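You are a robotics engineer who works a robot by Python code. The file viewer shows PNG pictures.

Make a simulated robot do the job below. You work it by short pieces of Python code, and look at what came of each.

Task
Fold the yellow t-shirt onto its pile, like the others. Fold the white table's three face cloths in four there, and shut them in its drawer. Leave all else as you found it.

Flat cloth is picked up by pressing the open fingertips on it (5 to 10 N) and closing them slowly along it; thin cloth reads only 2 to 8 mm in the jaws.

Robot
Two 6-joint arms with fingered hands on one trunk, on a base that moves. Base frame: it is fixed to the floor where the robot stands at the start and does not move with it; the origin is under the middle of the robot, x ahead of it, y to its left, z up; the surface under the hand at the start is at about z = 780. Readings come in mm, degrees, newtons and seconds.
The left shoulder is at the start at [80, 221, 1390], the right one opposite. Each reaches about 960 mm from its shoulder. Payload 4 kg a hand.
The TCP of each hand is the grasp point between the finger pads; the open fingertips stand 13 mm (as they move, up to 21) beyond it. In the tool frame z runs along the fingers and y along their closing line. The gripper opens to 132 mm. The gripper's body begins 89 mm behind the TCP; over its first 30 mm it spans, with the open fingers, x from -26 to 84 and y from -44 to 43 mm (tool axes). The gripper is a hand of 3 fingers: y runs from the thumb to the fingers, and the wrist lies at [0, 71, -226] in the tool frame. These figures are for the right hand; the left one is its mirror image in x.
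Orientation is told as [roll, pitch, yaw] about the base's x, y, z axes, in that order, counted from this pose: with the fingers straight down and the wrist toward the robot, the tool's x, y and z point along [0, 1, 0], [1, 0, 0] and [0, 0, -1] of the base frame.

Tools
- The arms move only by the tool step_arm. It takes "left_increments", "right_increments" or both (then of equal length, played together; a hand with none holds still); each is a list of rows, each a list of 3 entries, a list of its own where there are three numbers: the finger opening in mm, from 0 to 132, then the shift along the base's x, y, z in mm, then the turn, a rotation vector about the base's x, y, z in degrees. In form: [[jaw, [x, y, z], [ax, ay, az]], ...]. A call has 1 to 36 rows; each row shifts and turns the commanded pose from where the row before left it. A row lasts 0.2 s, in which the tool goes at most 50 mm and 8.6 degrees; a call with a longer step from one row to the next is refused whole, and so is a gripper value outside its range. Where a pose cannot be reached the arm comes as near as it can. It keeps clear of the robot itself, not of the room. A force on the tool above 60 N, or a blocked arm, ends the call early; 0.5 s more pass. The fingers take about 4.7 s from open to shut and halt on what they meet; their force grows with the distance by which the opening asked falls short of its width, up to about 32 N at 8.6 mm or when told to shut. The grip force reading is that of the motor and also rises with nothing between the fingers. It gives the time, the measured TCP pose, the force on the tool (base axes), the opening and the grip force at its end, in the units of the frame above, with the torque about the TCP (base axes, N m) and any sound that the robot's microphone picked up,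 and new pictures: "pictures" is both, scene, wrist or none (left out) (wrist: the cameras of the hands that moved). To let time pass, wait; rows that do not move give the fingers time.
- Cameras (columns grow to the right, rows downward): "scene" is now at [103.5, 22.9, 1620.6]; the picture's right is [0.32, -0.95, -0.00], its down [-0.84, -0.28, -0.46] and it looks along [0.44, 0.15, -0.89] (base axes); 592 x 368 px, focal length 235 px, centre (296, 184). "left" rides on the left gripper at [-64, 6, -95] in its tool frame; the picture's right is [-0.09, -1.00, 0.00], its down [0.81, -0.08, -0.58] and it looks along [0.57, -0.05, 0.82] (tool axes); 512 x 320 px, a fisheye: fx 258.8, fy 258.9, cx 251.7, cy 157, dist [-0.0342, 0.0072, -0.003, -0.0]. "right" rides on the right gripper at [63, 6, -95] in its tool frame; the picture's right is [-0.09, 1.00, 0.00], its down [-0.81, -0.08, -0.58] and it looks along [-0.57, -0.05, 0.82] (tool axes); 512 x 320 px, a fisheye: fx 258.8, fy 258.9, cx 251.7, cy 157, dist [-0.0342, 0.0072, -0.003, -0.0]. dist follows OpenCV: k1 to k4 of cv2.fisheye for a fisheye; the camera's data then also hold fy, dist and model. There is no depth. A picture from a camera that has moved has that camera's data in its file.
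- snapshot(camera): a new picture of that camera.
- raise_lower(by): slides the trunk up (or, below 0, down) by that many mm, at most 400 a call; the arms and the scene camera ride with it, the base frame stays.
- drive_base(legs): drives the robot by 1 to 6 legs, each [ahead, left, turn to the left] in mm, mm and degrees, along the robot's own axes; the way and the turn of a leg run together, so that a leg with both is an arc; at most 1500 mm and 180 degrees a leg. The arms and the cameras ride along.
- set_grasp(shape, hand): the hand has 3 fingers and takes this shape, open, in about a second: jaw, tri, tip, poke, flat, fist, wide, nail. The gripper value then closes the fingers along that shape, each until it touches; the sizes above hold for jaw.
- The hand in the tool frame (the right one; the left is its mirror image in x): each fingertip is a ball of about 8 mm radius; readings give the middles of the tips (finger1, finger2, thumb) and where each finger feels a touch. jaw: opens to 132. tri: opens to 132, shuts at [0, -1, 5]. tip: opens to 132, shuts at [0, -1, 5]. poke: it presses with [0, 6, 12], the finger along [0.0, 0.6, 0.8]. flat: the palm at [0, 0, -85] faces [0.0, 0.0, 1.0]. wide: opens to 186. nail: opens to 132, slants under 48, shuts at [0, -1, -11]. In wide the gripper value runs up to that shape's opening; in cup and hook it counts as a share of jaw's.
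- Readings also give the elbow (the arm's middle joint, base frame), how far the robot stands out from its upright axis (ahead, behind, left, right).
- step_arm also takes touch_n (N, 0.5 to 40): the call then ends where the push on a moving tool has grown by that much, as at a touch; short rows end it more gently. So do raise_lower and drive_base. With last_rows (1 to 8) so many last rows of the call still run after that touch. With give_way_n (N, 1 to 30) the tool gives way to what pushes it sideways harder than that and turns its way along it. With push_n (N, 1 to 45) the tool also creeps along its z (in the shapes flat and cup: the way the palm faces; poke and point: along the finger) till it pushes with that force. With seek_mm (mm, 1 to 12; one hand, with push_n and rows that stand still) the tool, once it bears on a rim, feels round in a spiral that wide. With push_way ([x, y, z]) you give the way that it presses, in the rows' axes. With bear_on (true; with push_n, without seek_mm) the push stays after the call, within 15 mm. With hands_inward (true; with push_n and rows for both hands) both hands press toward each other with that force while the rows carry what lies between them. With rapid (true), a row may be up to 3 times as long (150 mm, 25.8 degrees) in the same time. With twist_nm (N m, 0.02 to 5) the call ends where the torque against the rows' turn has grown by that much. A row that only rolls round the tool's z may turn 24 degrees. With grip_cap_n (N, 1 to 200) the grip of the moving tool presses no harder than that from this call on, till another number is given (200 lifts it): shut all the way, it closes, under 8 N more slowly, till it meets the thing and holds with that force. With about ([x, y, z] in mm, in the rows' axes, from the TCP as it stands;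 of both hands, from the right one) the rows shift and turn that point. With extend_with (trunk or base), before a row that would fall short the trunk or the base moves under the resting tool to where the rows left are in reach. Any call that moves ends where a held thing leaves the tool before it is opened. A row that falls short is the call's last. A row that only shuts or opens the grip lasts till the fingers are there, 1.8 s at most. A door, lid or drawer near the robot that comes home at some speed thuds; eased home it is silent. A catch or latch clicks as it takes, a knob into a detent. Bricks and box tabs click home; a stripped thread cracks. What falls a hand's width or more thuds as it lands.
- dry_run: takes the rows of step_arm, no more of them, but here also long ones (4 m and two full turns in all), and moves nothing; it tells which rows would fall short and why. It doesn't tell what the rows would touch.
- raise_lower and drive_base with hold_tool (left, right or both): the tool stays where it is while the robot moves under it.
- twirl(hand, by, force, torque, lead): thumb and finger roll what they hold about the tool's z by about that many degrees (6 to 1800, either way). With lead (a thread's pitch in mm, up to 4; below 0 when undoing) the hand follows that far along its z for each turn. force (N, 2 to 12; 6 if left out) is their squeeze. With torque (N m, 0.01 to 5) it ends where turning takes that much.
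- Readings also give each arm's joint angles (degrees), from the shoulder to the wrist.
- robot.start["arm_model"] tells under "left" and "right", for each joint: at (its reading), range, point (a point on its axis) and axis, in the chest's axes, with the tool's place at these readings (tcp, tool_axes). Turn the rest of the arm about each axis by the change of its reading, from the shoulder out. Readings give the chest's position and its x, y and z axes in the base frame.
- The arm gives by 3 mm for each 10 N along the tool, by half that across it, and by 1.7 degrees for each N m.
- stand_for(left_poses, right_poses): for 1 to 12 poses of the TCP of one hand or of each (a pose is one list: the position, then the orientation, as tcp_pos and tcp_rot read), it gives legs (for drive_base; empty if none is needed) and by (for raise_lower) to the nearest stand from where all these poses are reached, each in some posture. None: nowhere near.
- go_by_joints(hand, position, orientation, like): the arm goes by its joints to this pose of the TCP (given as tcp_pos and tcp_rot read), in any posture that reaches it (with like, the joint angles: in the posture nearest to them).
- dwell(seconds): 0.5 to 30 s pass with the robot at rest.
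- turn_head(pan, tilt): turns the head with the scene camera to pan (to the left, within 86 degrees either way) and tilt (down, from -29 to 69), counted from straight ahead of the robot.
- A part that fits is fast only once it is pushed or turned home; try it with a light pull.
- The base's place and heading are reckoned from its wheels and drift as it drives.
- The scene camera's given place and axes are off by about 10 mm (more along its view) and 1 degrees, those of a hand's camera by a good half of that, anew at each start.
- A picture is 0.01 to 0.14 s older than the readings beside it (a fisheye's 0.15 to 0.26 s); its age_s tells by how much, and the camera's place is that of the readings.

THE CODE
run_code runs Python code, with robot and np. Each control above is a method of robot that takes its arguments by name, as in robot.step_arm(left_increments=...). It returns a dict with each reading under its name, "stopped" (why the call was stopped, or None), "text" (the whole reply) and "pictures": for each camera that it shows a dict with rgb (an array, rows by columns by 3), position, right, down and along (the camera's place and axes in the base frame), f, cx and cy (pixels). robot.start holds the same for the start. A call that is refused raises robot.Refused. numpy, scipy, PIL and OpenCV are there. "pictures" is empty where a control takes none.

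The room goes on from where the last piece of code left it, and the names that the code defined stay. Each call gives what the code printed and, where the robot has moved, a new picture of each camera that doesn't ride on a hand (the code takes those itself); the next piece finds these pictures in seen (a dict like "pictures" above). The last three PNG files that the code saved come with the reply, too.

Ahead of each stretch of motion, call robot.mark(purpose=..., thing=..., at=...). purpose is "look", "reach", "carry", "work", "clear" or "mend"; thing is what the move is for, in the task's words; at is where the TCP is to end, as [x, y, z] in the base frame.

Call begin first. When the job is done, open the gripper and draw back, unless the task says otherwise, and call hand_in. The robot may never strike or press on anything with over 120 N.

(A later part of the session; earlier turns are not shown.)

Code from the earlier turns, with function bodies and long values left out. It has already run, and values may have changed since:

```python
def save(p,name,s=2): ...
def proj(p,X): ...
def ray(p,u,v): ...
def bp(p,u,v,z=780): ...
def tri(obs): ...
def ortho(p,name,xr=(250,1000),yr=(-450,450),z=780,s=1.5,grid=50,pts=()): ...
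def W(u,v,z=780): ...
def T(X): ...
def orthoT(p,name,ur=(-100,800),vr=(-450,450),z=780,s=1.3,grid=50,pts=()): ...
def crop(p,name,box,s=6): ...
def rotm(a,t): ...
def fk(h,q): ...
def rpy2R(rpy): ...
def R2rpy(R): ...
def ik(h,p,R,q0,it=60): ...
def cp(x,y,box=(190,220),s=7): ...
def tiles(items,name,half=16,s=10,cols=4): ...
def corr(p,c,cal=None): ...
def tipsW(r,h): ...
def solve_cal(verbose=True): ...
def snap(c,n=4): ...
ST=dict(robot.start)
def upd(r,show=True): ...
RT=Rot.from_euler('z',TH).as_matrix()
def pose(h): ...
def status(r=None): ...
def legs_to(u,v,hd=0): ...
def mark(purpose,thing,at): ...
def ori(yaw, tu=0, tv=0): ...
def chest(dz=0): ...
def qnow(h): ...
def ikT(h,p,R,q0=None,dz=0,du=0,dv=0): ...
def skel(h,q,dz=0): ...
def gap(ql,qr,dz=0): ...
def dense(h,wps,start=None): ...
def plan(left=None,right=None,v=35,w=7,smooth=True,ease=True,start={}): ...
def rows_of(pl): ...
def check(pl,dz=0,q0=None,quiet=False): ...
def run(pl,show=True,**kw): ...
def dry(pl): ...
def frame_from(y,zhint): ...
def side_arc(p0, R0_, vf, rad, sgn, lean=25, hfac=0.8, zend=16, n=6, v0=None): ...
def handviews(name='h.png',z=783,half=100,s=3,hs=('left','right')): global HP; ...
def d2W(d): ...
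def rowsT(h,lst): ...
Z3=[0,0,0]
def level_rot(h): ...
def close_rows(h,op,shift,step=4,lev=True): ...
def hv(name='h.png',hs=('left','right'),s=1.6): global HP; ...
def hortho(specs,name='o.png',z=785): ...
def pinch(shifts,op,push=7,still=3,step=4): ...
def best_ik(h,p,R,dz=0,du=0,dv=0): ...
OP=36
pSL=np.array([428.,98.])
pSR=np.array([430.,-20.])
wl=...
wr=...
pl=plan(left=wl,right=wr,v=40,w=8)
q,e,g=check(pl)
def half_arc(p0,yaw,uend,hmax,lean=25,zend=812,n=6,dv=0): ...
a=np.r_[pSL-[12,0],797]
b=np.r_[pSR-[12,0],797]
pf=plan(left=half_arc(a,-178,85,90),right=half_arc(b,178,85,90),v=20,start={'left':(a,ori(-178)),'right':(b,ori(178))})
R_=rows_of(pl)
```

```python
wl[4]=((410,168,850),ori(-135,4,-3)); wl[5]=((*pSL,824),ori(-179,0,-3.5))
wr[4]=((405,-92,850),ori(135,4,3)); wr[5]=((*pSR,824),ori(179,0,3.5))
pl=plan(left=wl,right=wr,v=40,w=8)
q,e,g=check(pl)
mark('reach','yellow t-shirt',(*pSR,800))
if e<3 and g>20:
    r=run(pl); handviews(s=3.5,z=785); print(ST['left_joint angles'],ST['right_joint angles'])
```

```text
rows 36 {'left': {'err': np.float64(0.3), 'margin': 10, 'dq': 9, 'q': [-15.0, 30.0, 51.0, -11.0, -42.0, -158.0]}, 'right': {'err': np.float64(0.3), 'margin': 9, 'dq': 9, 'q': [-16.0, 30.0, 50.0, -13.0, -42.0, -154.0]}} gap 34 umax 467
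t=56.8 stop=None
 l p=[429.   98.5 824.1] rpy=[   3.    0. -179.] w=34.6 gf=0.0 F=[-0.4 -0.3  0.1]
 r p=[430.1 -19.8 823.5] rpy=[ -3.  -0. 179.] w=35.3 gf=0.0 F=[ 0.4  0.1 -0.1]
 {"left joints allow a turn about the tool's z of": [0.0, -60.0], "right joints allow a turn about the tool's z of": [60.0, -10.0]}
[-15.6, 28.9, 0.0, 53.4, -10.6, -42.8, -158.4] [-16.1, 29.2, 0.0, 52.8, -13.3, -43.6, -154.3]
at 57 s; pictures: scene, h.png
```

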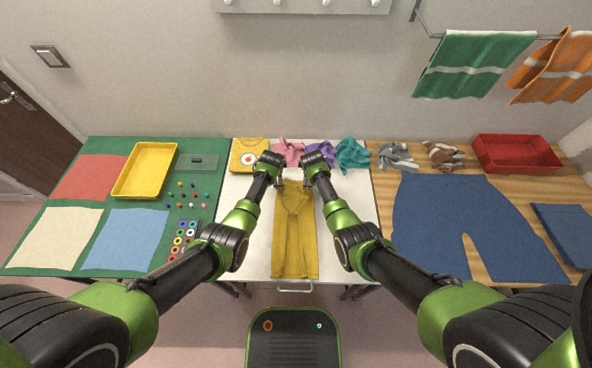

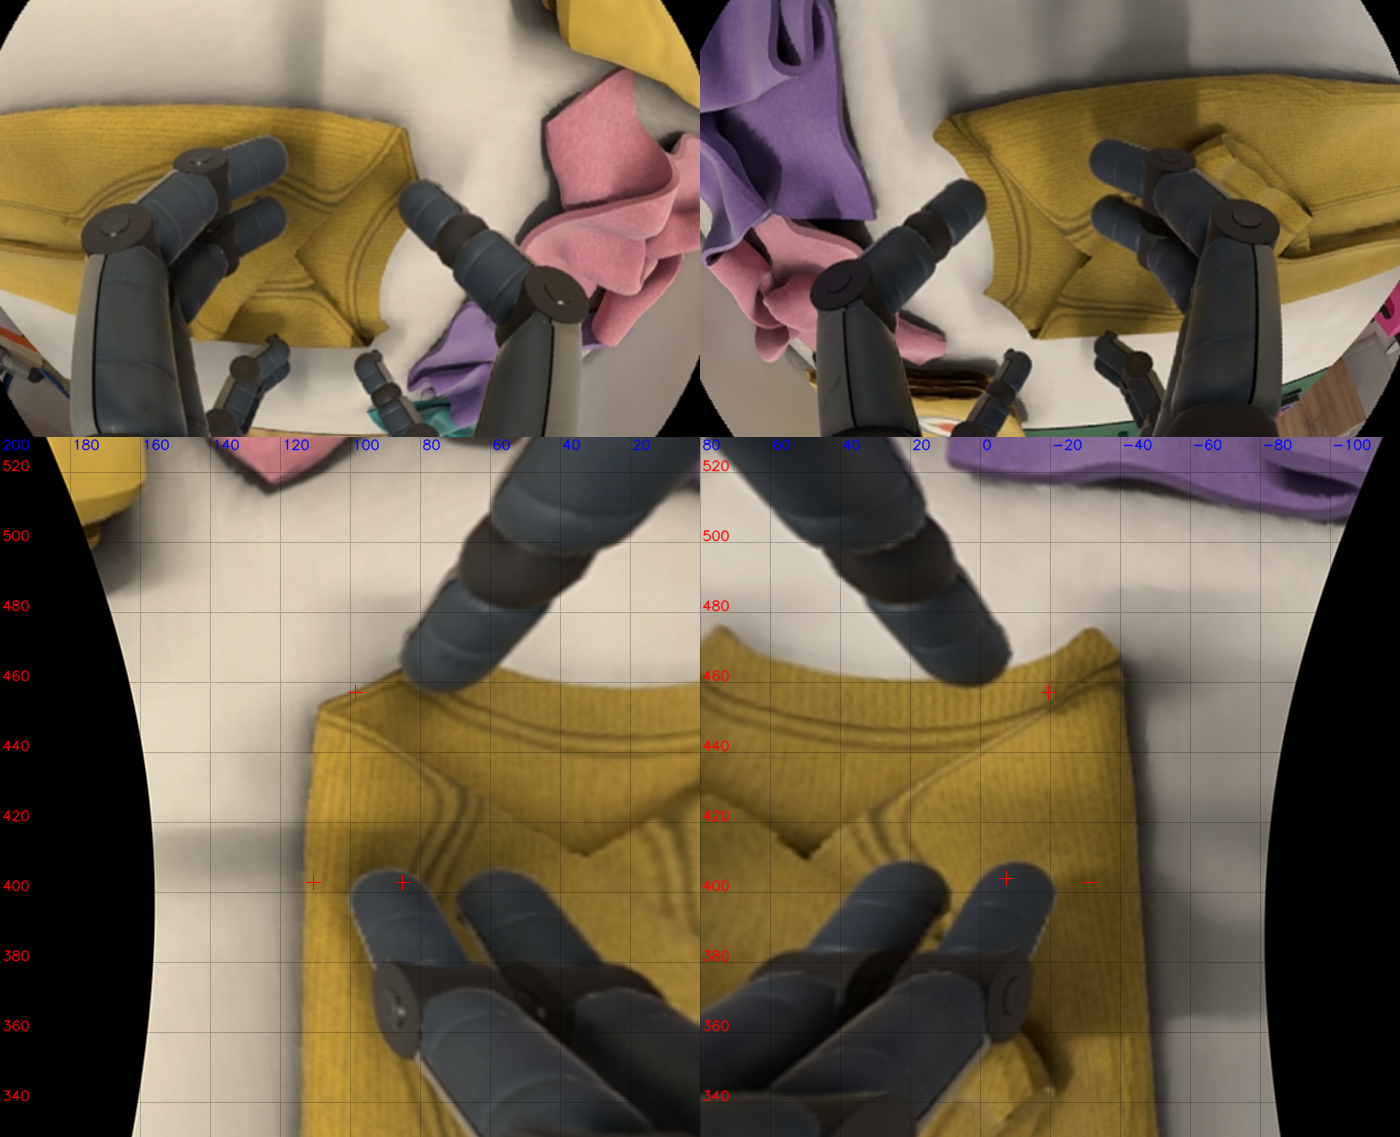

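```python
pl=plan(left=[((426,92,799.5),ori(-179,-3,-3),OP)],right=[((433,-21,799.5),ori(179,-3,3),OP)],v=9,ease=False)
check(pl); run(pl,show=False)
mark('work','yellow t-shirt',(420,-21,797))
pinch({'left':[-14,0],'right':[-14,0]},OP)
hv(); S=snap('scene',6); o=orthoT(S,'o.png',ur=(-20,560),vr=(-230,280),z=785,s=1.6)
```

```text
rows 3 {'left': {'err': np.float64(0.0), 'margin': 14, 'dq': 6, 'q': [-16.0, 35.0, 39.0, -12.0, -38.0, -156.0]}, 'right': {'err': np.float64(0.0), 'margin': 18, 'dq': 6, 'q': [-16.0, 36.0, 37.0, -13.0, -38.0, -153.0]}} gap 26 umax 476
t=61.2 stop=None
 l p=[413.   90.8 794.5] rpy=[   3.   -3. -179.] w=11.5 gf=31.3 F=[ 1.7 -0.8  6.8]
 r p=[419.6 -19.5 794.3] rpy=[ -3.  -3. 179.] w=13.3 gf=31.7 F=[1.8 0.2 7.3]
 {'left_mean force': [1.05, -1.36, 6.86], 'right_mean force': [2.03, -0.26, 7.35], "left joints allow a turn about the tool's z of": [10.0, -40.0], "right joints allow a turn about the tool's z of": [40.0, -10.0]}
left [[-12.7, 7.5, 1.9], [11.2, 6.5, 2.7], [-0.4, -5.7, -1.6]]
right [[11.6, 8.2, 1.7], [-11.6, 8.8, 1.8], [0.6, -5.9, -1.1]]
at 61 s; pictures: scene, h.png, o.png
```

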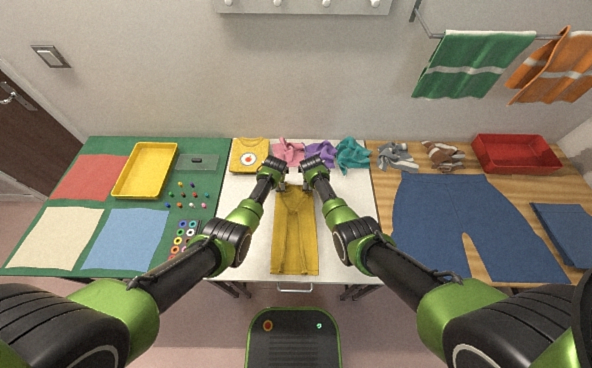

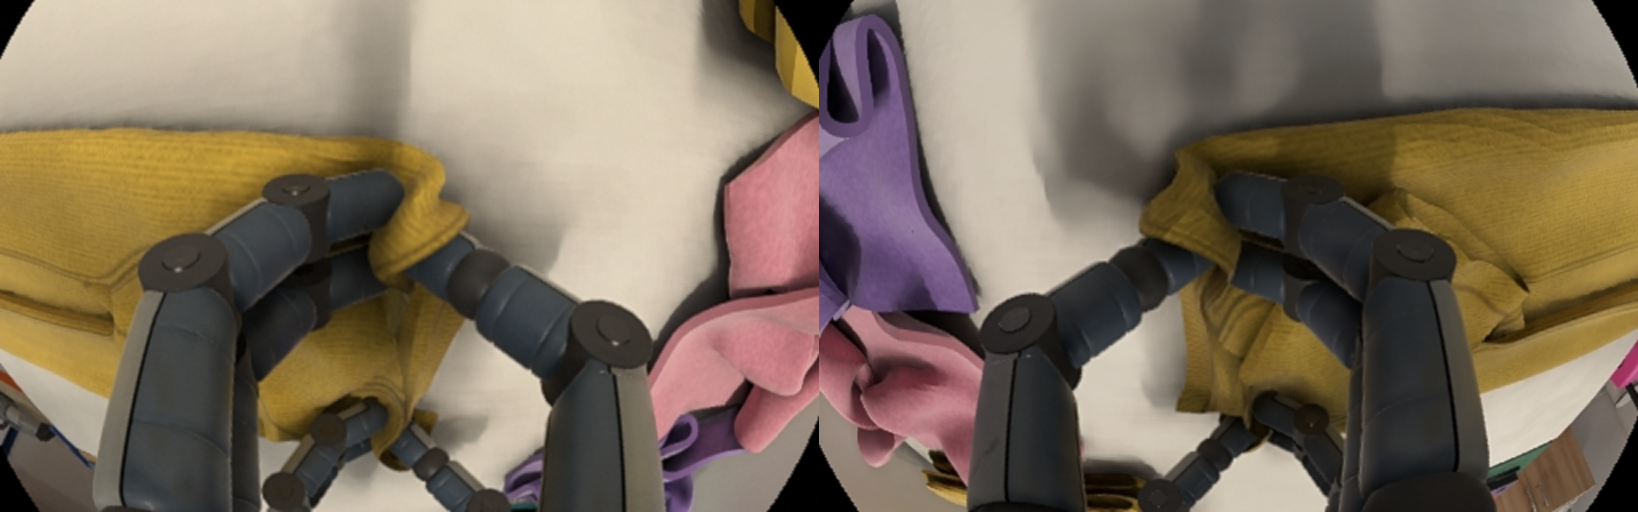

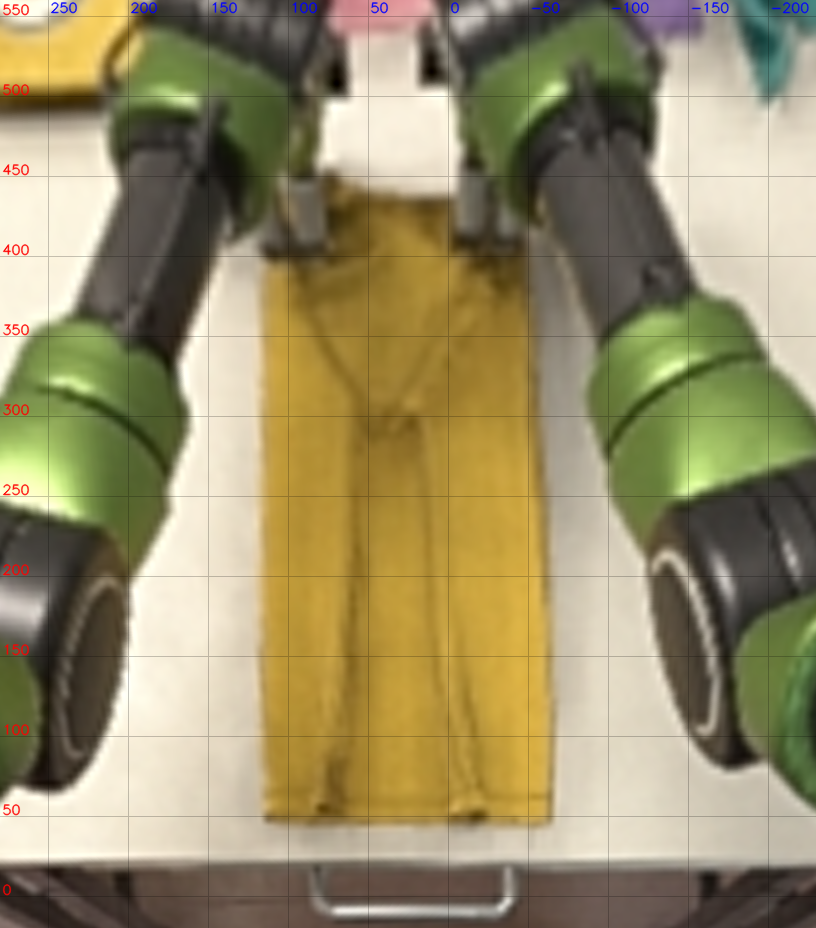

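```python
def half_arc2(p0,yaw,tv,uend,hmax,tu0=-3,lean=25,zend=812,n=6,dv=0):
    w=[]
    for k in range(1,n+1):
        ph=np.pi*k/n; s=(1-np.cos(ph))/2
        w.append(((p0[0]+(uend-p0[0])*s,p0[1]+dv*s,p0[2]+(zend-p0[2])*s+hmax*np.sin(ph)),ori(yaw,tu0+(lean-tu0)*s,tv),None))
    return w
a,_=pose('left'); b,_=pose('right')
wl=half_arc2(a,-179,-3,104,95,zend=818,dv=-4); wr=half_arc2(b,179,3,104,95,zend=818,dv=-4)
pl=plan(left=wl,right=wr,v=18,w=4)
q,e,g=check(pl)
mark('work','yellow t-shirt',wr[-1][0])
if e<3 and g>15:
    r=run(pl); hv()
    hortho([('left',(0,300),(-20,200)),('right',(0,300),(-140,80))],z=787)
    S=snap('scene',6); o=orthoT(S,'s.png',ur=(-20,400),vr=(-230,280),z=787,s=2)
```

```text
rows 25 {'left': {'err': np.float64(0.1), 'margin': 14, 'dq': 7, 'q': [-52.0, -27.0, 106.0, -66.0, -49.0, -94.0]}, 'right': {'err': np.float64(0.1), 'margin': 17, 'dq': 7, 'q': [-53.0, -26.0, 106.0, -66.0, -52.0, -93.0]}} gap 22 umax 460
t=66.8 stop=None
 l p=[102.   86.9 815.4] rpy=[   4.   25. -178.] w=11.5 gf=31.5 F=[-1.  -2.   0.7]
 r p=[101.8 -24.3 814.9] rpy=[ -4.  25. 178.] w=9.8 gf=32.0 F=[ 0.2  1.4 -0.2]
 {"left joints allow a turn about the tool's z of": [30.0, -40.0], "right joints allow a turn about the tool's z of": [40.0, -30.0]}
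at 70 s; pictures: scene, h.png, o.png, s.png
```

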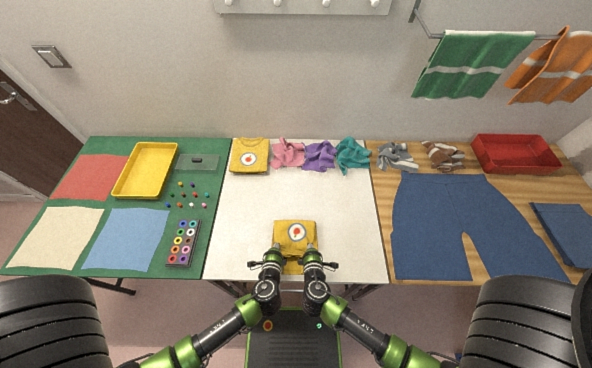

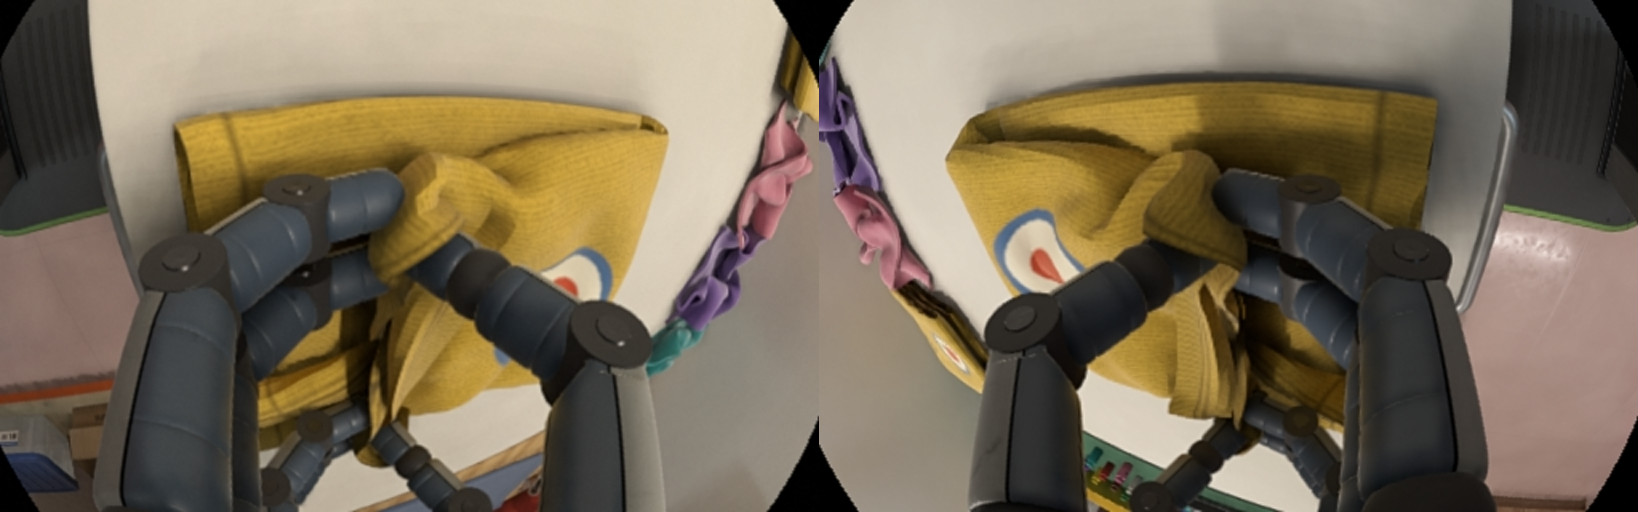

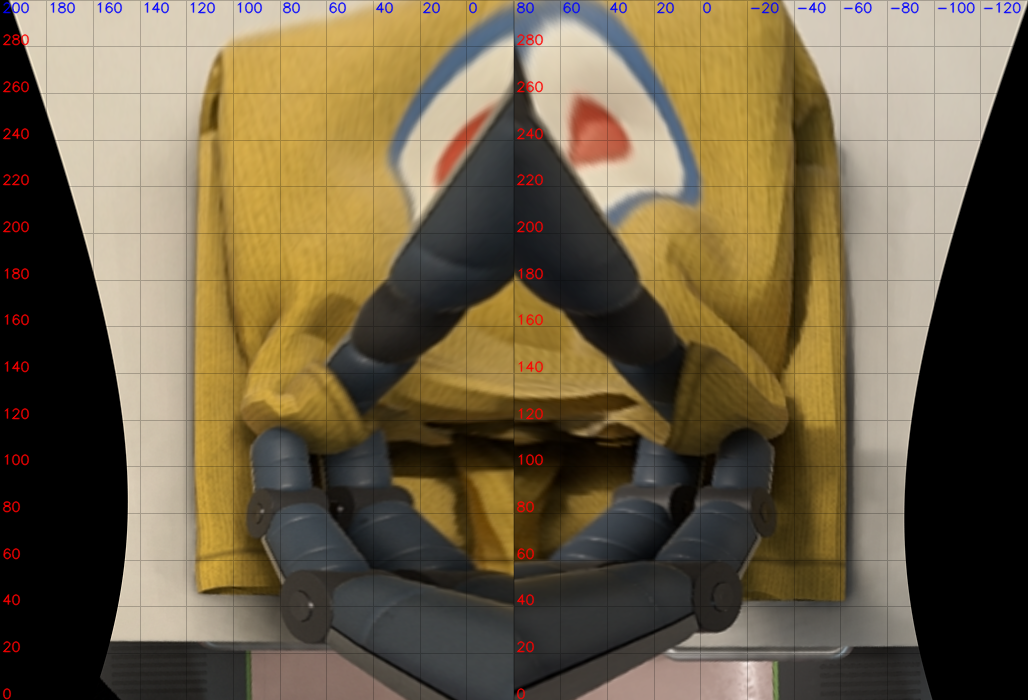

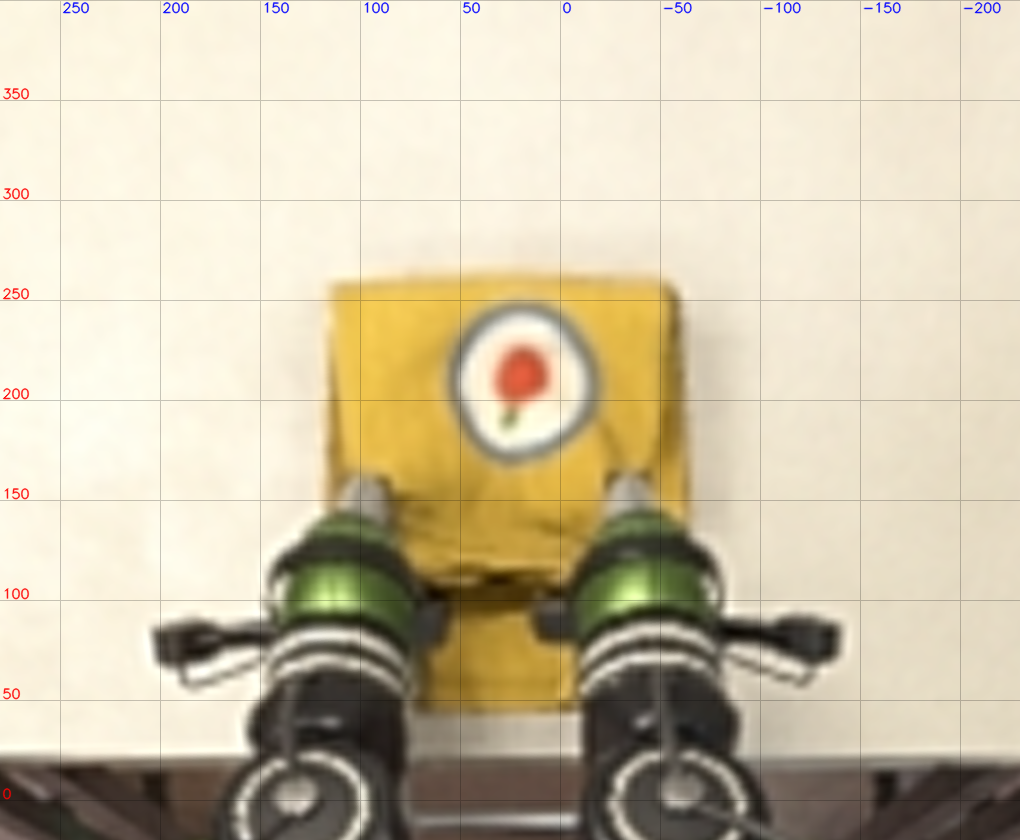

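```python
mark('clear','yellow t-shirt',(40,-24,860))
def rel(v,yaw,tv):
    return [((97,v,809),None,0),((88,v,809),ori(yaw,16,tv),22),((62,v,806),ori(yaw,4,tv),28),((25,v,805),ori(yaw,0,tv),30),((20,v,850),ori(yaw,0,tv),34)]
pl=plan(left=rel(87,-179,-3),right=rel(-24,179,3),v=11,w=4)
q,e,g=check(pl)
if e<3 and g>15:
    r=run(pl); hv()
    hortho([('left',(-20,280),(-60,160)),('right',(-20,280),(-100,120))],z=792)
    S=snap('scene',6); o=orthoT(S,'s.png',ur=(-20,400),vr=(-230,280),z=795,s=2)
```

```text
rows 17 {'left': {'err': np.float64(0.3), 'margin': 26, 'dq': 6, 'q': [-50.0, -28.0, 121.0, -31.0, -66.0, -123.0]}, 'right': {'err': np.float64(0.3), 'margin': 26, 'dq': 6, 'q': [-51.0, -28.0, 121.0, -32.0, -68.0, -120.0]}} gap 24 umax 95
t=74.2 stop=None
 l p=[ 19.3  87.5 849.4] rpy=[   3.   -0. -179.] w=33.2 gf=0.0 F=[-0.4 -0.7 -0.1]
 r p=[ 20.6 -24.5 850.2] rpy=[ -3.   0. 179.] w=30.8 gf=0.0 F=[ 0.4  0.3 -0.8]
 {"left joints allow a turn about the tool's z of": [30.0, -40.0], "right joints allow a turn about the tool's z of": [40.0, -30.0]}
at 74 s; pictures: scene, h.png, o.png, s.png
```

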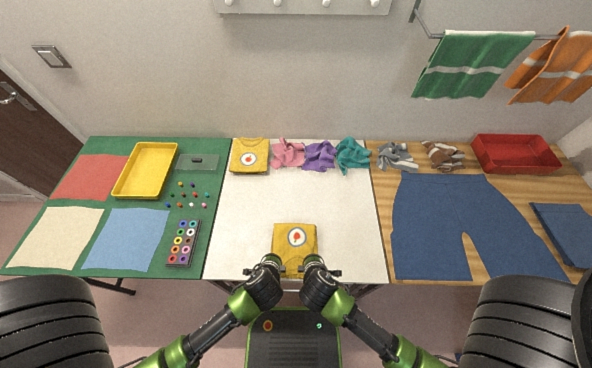

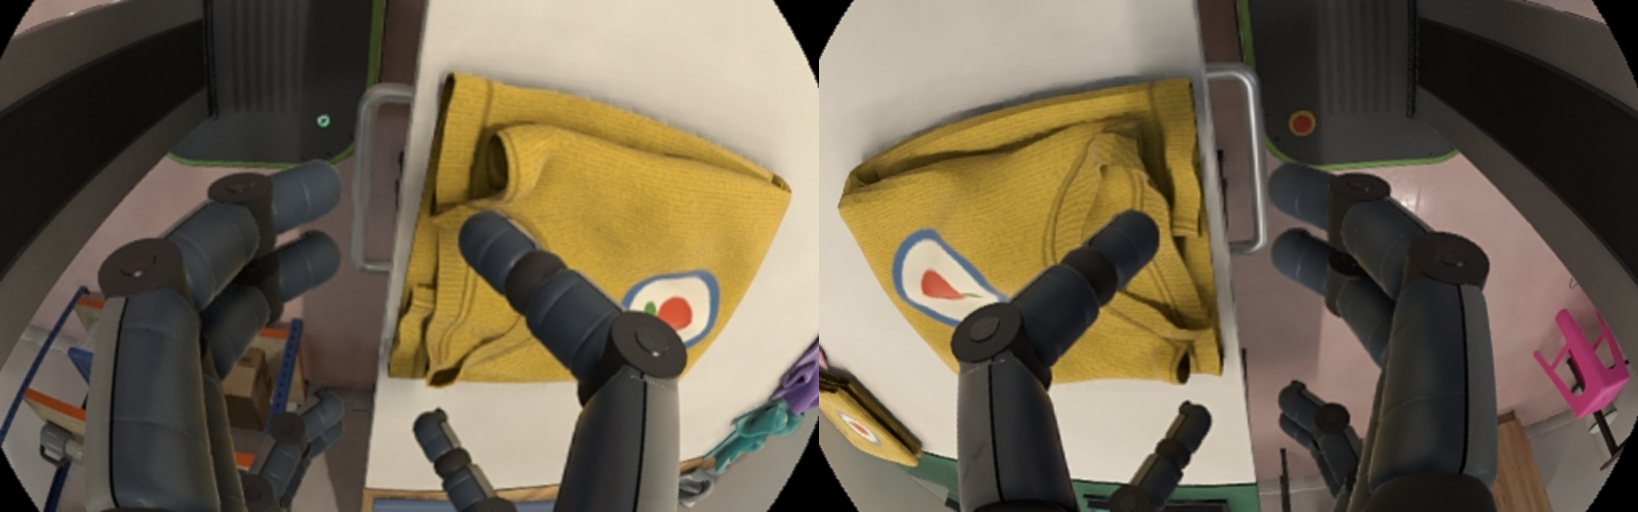

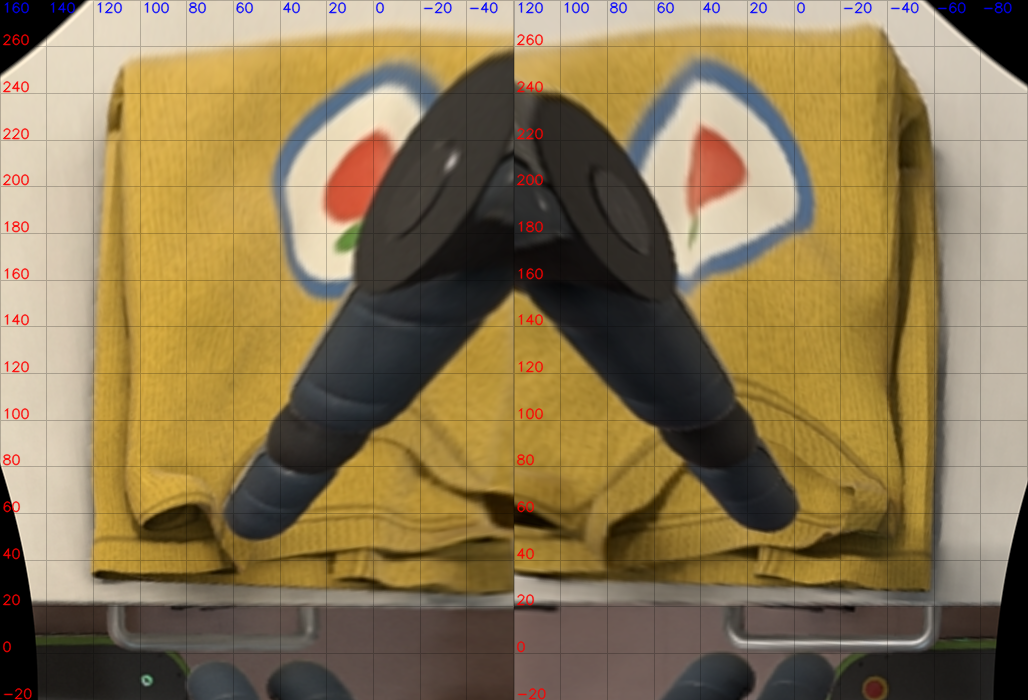

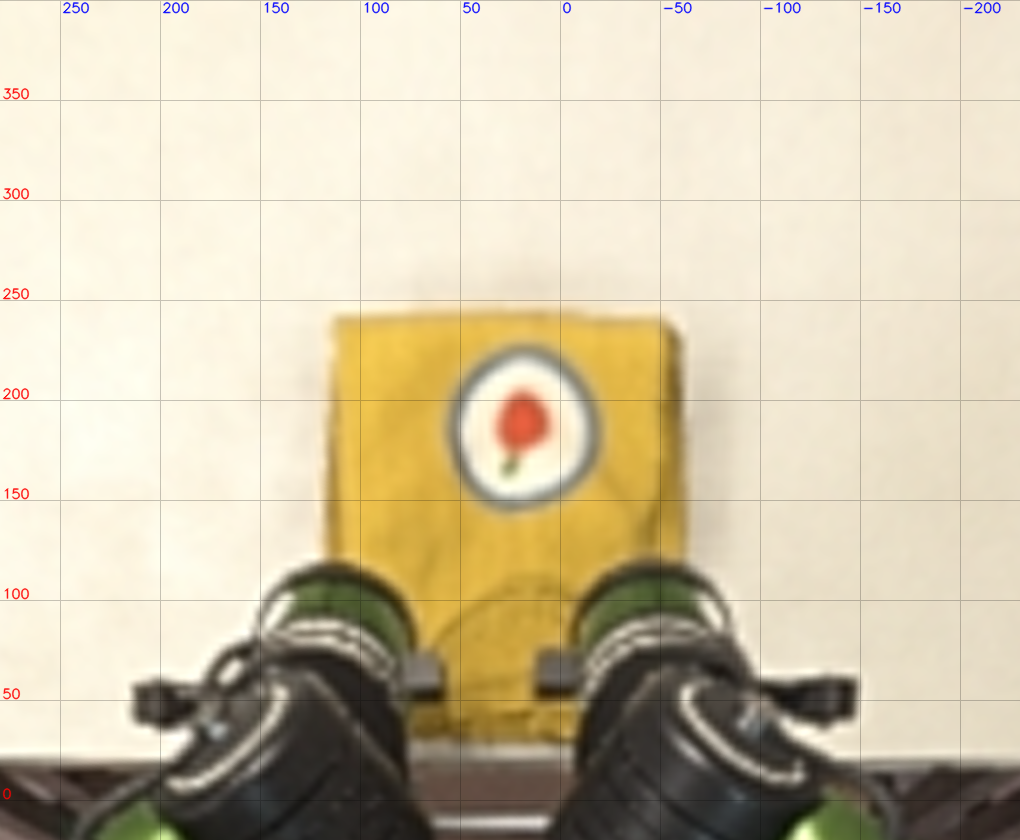

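```python
print(ST['trunk travel left (down, up)'])
for dz in (60,100,135):
  for c0,c1 in (((138,29),(200,29)),((138,29),(240,60))):
    res=[]; q=np.array([-30,0,60,0,-100,20.])
    for k in range(0,13):
        f=k/12; p=(c0[0]+(c1[0]-c0[0])*f,c0[1]+(c1[1]-c0[1])*f,803)
        q,e,m=ikT('right',p,ori(180*f),q,dz); res.append(round(m) if e<1 else -round(e))
    print(dz,c1,res,q.round())
# column position from the two hand pictures
X,e=tri([(HP['left'],208/1.6,115/1.6),(HP['right'],(1412-819)/1.6,5/1.6)]); print(T(X),e)
for z in (250,300): print(z,T(bp(HP['left'],208/1.6,115/1.6,z)),T(bp(HP['right'],(1412-819)/1.6,115/1.6,z)),T(bp(HP['left'],375/1.6,40/1.6,z)),T(bp(HP['left'],270/1.6,168/1.6,z)),T(bp(HP['right'],(1350-819)/1.6,168/1.6,z)))
print(T(tri([(HP['left'],373/1.6,92/1.6),(S,278.5,289.5)])[0]),T(tri([(HP['left'],364/1.6,180/1.6),(HP['right'],(1255-819)/1.6,160/1.6),(S,295,290.5)])[0]))
```

```text
[-697.0, 143.0]
60 (200, 29) [4, 1, 0, 1, 3, 7, 13, 19, 27, 36, 46, 56, 42] [ -35.    1.   78.  -30.  -49. -130.]
60 (240, 60) [4, 2, 1, 2, 5, 9, 15, 21, 29, 38, 48, 58, 44] [ -36.   10.   67.  -31.  -48. -128.]
100 (200, 29) [12, 10, 10, 11, 13, 16, 21, 26, 34, 42, 52, 62, 48] [ -35.    4.   68.  -34.  -43. -124.]
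100 (240, 60) [12, 11, 11, 13, 16, 19, 24, 30, 37, 45, 50, 52, 50] [ -36.   13.   56.  -36.  -41. -122.]
135 (200, 29) [22, 22, 19, 13, 12, 21, 28, 35, 40, 45, 49, 53, 55] [ -35.    7.   57.  -39.  -37. -117.]
135 (240, 60) [22, 23, -2, -8, -10, -9, -7, -2, 21, 29, 35, 38, 40] [ -36.   18.   42.  -44.  -34. -112.]
[-264.99293686  -56.95402472  368.02101846] [array([ 1.41835806, -0.1533785 ]), array([1.53304397, 0.26130782])]
250 [-327.45525492 -100.65491512  250.        ] [-324.50994007  163.79392924  250.        ] [-22.41353388  46.03879213 250.        ] [-205.83851    -208.72612099  250.        ] [-201.2146311   272.09610947  250.        ]
300 [-302.73379989  -82.30069668  300.        ] [-300.49205983  145.31308478  300.        ] [-19.80075758  53.76100904 300.        ] [-189.93153953 -182.53916556  300.        ] [-186.01847517  245.86629236  300.        ]
[  3.22270068  83.92517044 703.07513737] [  1.36055319  22.19244167 702.01346899]
at 74 s; pictures: none, as the robot has not moved
```

```python
mark('reach','yellow t-shirt',(138,29,805))
upd(robot.raise_lower(by=100),show=False)
wl=[((40,200,930),ori(-175,0,-3),40),((80,290,915),ori(-175,0,-3),46),((130,320,905),ori(-175,0,-3),50),((170,325,900),ori(-175,0,-3),50)]
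wr=[((60,-40,905),ori(135,8),60),((100,-15,875),ori(90,12),85),((128,15,858),ori(45,12),110),((138,29,838),ori(0),132)]
pl=plan(left=wl,right=wr,v=40,w=8)
q,e,g=check(pl)
if e<3 and g>15:
    run(pl,show=False)
    r=upd(robot.step_arm(right_increments=rowsT('right',[(132,[0,0,-5],Z3)]*9),touch_n=3),show=False)
    r=upd(robot.step_arm(right_increments=rowsT('right',[(132,Z3,Z3)]*4),push_n=7)); print(ST['right_moment'],ST['right_fingertips'])
    print(r['text'])
    hv(); S=snap('scene',6); o=orthoT(S,'s.png',ur=(-20,400),vr=(-230,280),z=795,s=2)
```

```text
rows 25 {'left': {'err': np.float64(94.8), 'margin': 0, 'dq': 9, 'q': [15.0, -13.0, 102.0, 12.0, -51.0, -172.0]}, 'right': {'err': np.float64(0.1), 'margin': 1, 'dq': 8, 'q': [-29.0, 13.0, 62.0, 20.0, -110.0, 31.0]}} gap 32 umax 261
at 76 s; pictures: scene
```

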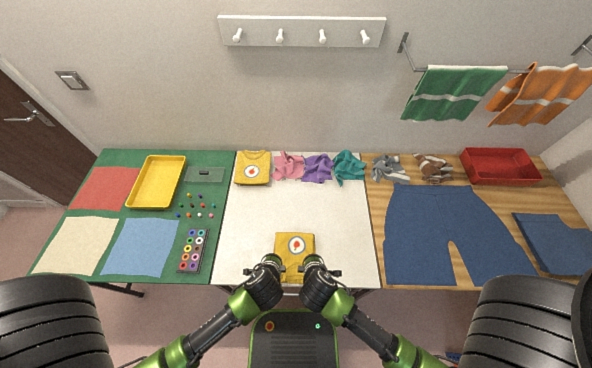

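```python
wl=[((40,190,930),ori(-168,0,-3),40),((80,255,915),ori(-158,0,-3),46),((130,275,905),ori(-152,0,-3),50),((170,280,900),ori(-150,0,-3),50)]
wr=[((60,-40,905),ori(135,10),60),((100,-15,870),ori(90,16),85),((128,15,850),ori(45,14),110),((138,29,832),ori(0),132)]
pl=plan(left=wl,right=wr,v=40,w=8)
q,e,g=check(pl)
if e<3 and g>15:
    run(pl,show=False)
    r=upd(robot.step_arm(right_increments=rowsT('right',[(132,[0,0,-5],Z3)]*8),touch_n=3),show=False)
    r=upd(robot.step_arm(right_increments=rowsT('right',[(132,Z3,Z3)]*4),push_n=7)); print(ST['right_moment'],ST['right_fingertips'])
    hv(); S=snap('scene',6); o=orthoT(S,'s.png',ur=(-20,400),vr=(-230,280),z=795,s=2)
```

```text
rows 25 {'left': {'err': np.float64(0.3), 'margin': 23, 'dq': 5, 'q': [1.0, -14.0, 102.0, -19.0, -55.0, -144.0]}, 'right': {'err': np.float64(0.1), 'margin': 3, 'dq': 8, 'q': [-29.0, 13.0, 60.0, 20.0, -109.0, 31.0]}} gap 32 umax 261
t=85.1 stop=None
 l p=[169.5 281.2 900.3] rpy=[   3.   -2. -150.] w=49.0 gf=0.1 F=[-0.9 -1.1  0.3]
 r p=[139.1  29.7 797.9] rpy=[-0. -1. -0.] w=131.6 gf=0.1 F=[-1.1  0.2  5. ]
 {'left_mean force': [-1.08, -0.83, 0.61], 'right_mean force': [-0.15, 0.54, 3.45], "right joints allow a turn about the tool's z of": [140.0, -210.0]}
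[-0.13, -0.35, 0.01] [[11.6, 74.2, 4.6], [-11.2, 74.7, 5.3], [-0.8, -75.0, 4.0]]
at 85 s; pictures: scene, h.png, s.png
```

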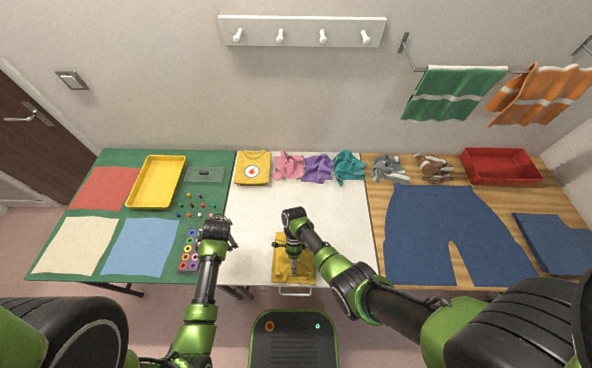

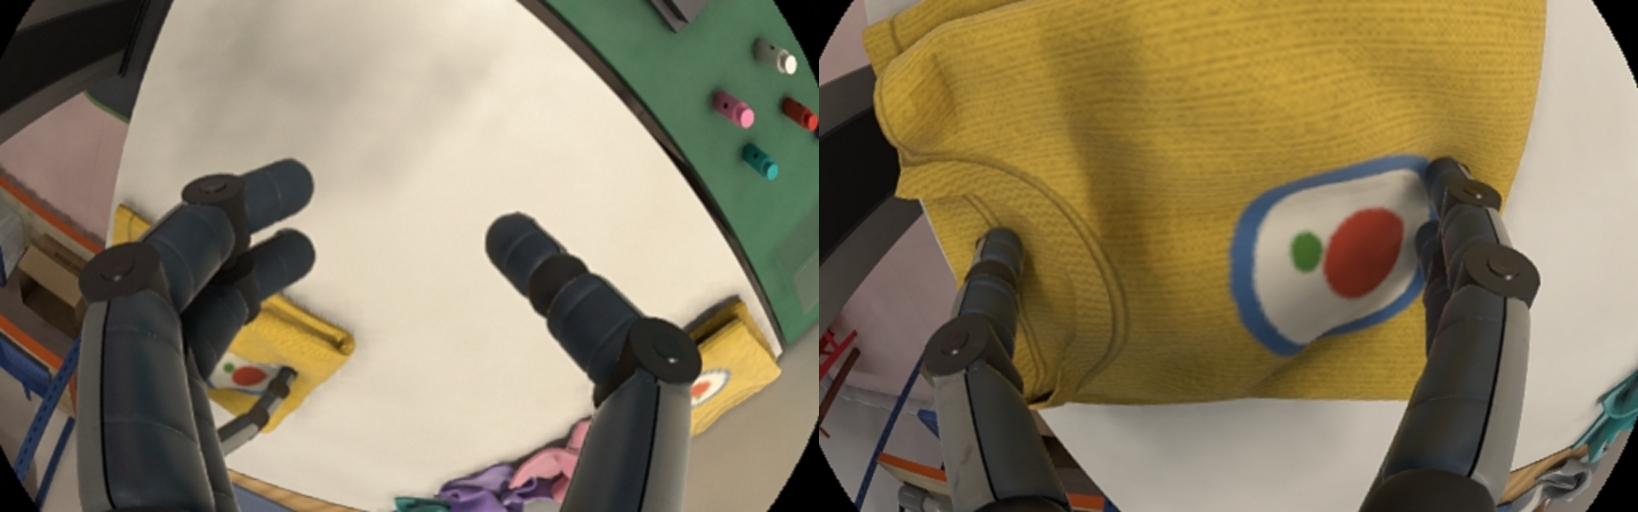

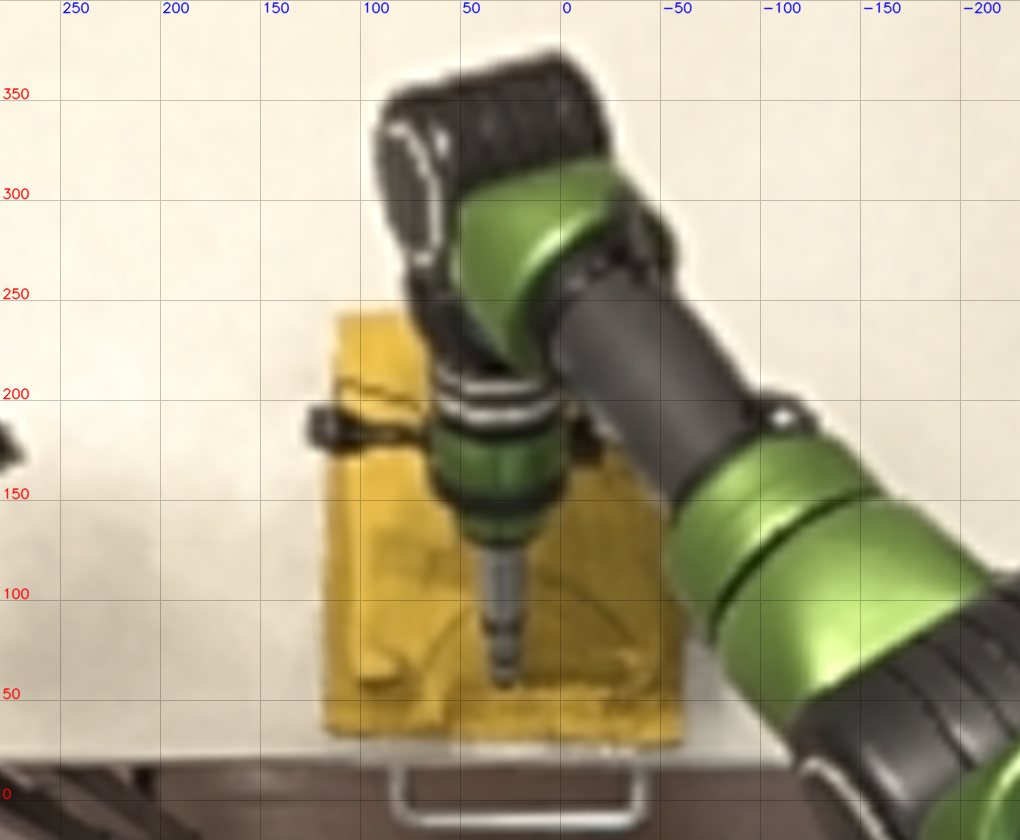

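```python
mark('work','yellow t-shirt',(200,29,798))
def mom(h): return (RT.T@np.array(ST[h+'_moment'])).round(2)
r=upd(robot.step_arm(right_increments=rowsT('right',[(132,Z3,[0,-1.2,0])]+[(132,Z3,Z3)]*3),push_n=7)); print(mom('right'))
if abs(mom('right')[1])<0.3:
    r=upd(robot.step_arm(right_increments=rowsT('right',[(132,[2,0,0],[0,0,2.5])]+[(132,[4,0,0],[0,0,5.3])]*8),push_n=7)); print(mom('right'))
hv(); S=snap('scene',6); o=orthoT(S,'s.png',ur=(-20,400),vr=(-230,280),z=795,s=2)
```

```text
t=86.5 stop=None
 l p=[169.5 281.2 900.3] rpy=[   3.   -2. -150.] w=49.0 gf=0.0 F=[-0.7 -0.9  0.6]
 r p=[139.1  29.7 797.5] rpy=[-0. -2. -0.] w=131.9 gf=0.0 F=[0.6 0.8 5.8]
 {'left_mean force': [-1.05, -0.83, 0.61], 'right_mean force': [0.37, 0.7, 5.48], "right joints allow a turn about the tool's z of": [140.0, -210.0]}
[-0.11 -0.18  0.03]
t=88.9 stop=None
 l p=[169.5 281.1 900.4] rpy=[   3.   -2. -150.] w=49.0 gf=0.0 F=[-0.4 -1.1  0.6]
 r p=[173.2  29.7 796.7] rpy=[-0. -2. 44.] w=130.5 gf=0.0 F=[-0.9 -1.   6.9]
 {"right joints allow a turn about the tool's z of": [180.0, -160.0]}
[ 0.06 -0.12 -0.09]
at 90 s; pictures: scene, h.png, s.png
```

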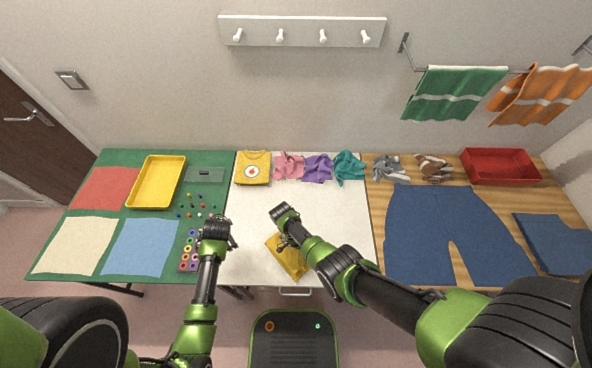

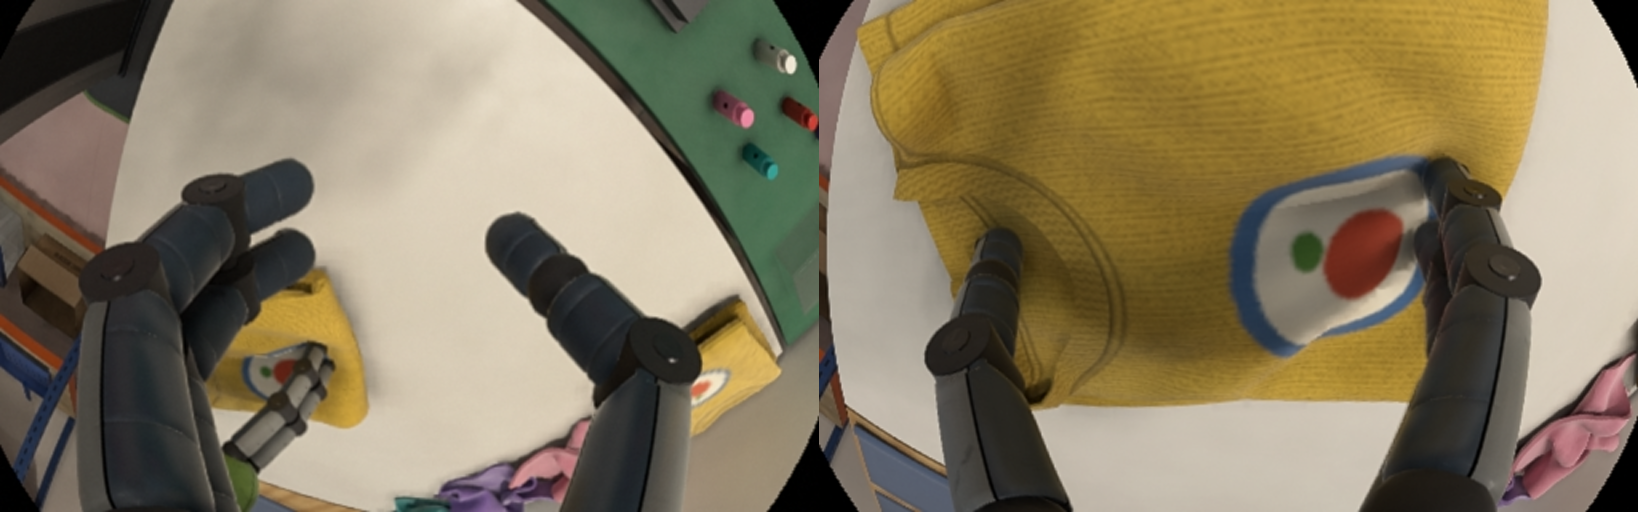

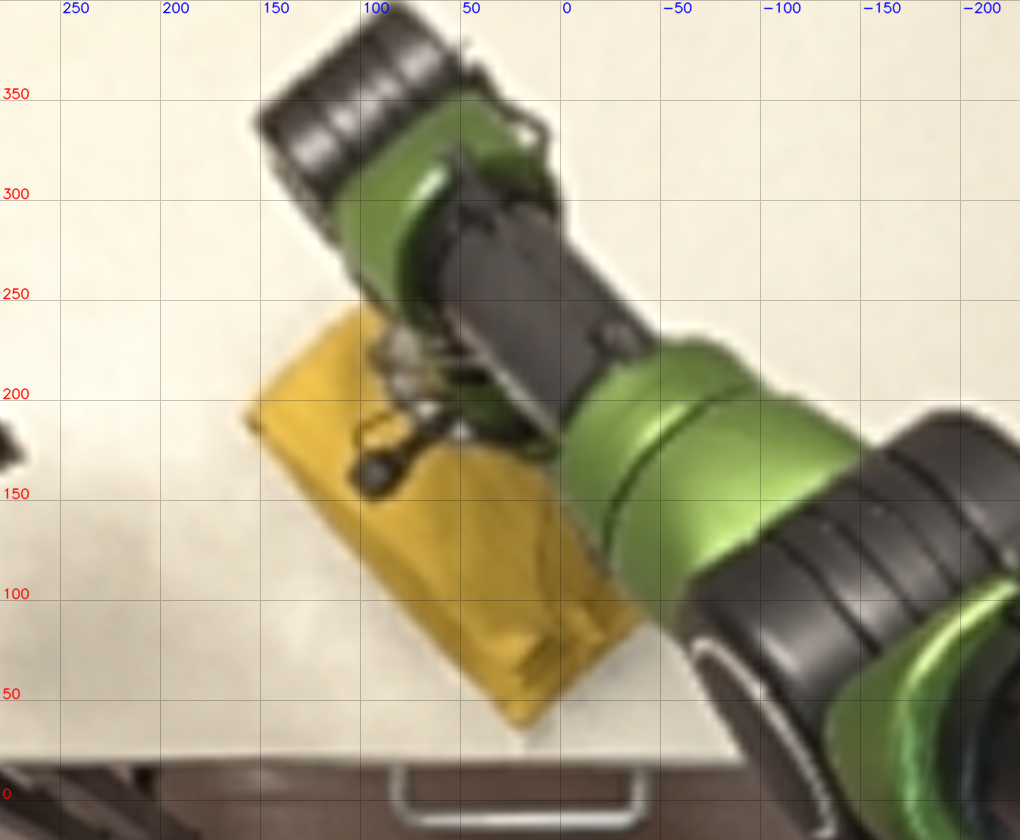

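```python
n=22; wt=np.ones(n); wt[[0,-1]]=.4; wt/=wt.sum()
r=upd(robot.step_arm(right_increments=rowsT('right',[(132,[42*w,0,0],[0,0,136*w]) for w in wt]),push_n=7)); print(mom('right'))
hv(); S=snap('scene',6); o=orthoT(S,'s.png',ur=(-20,400),vr=(-230,280),z=795,s=2)
for dz in (-260,-300,-340):
  for du in (10,):
    print(dz,[ (h,[best_ik(h,(u,256+sg*55,z),ori(-sg*176,tu,-sg*3),dz,du,226)[:1] for u,z,tu in ((305,803,0),(330,1060,25),(500,1060,35),(660,835,35),(690,835,35),(660,835,25))]) for h,sg in (('left',1),)])
```

```text
t=94.8 stop=None
 l p=[169.6 281.1 900.5] rpy=[   3.   -2. -150.] w=49.0 gf=0.1 F=[-0.8 -1.2  0.6]
 r p=[214.3  30.5 797. ] rpy=[  -0.   -2. -180.] w=131.9 gf=0.0 F=[-1.5  0.9  8.8]
 {"right joints allow a turn about the tool's z of": [100.0, -20.0]}
[-0.03 -0.02 -0.12]
-260 [('left', [[([-22, 11, 103, -14, -77, -155], 17)], [([-26, 22, 129, -23, -89, -163], 9)], [([-19, 33, 101, -21, -62, -159], 13)], [], [], []])]
-300 [('left', [[([-22, 13, 107, -14, -83, -157], 15)], [([-26, 28, 129, -23, -95, -165], 7)], [([-19, 37, 102, -20, -67, -161], 11)], [([-15, 55, 28, -61, -17, -111], 26)], [], []])]
-340 [('left', [[([-22, 16, 111, -14, -89, -158], 14)], [([-26, 34, 129, -23, -100, -168], 4)], [([-19, 41, 102, -20, -71, -163], 9)], [([-15, 52, 39, -40, -22, -133], 37)], [], [([-14, 63, 24, -31, -26, -141], 22)]])]
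at 95 s; pictures: scene, h.png, s.png
```

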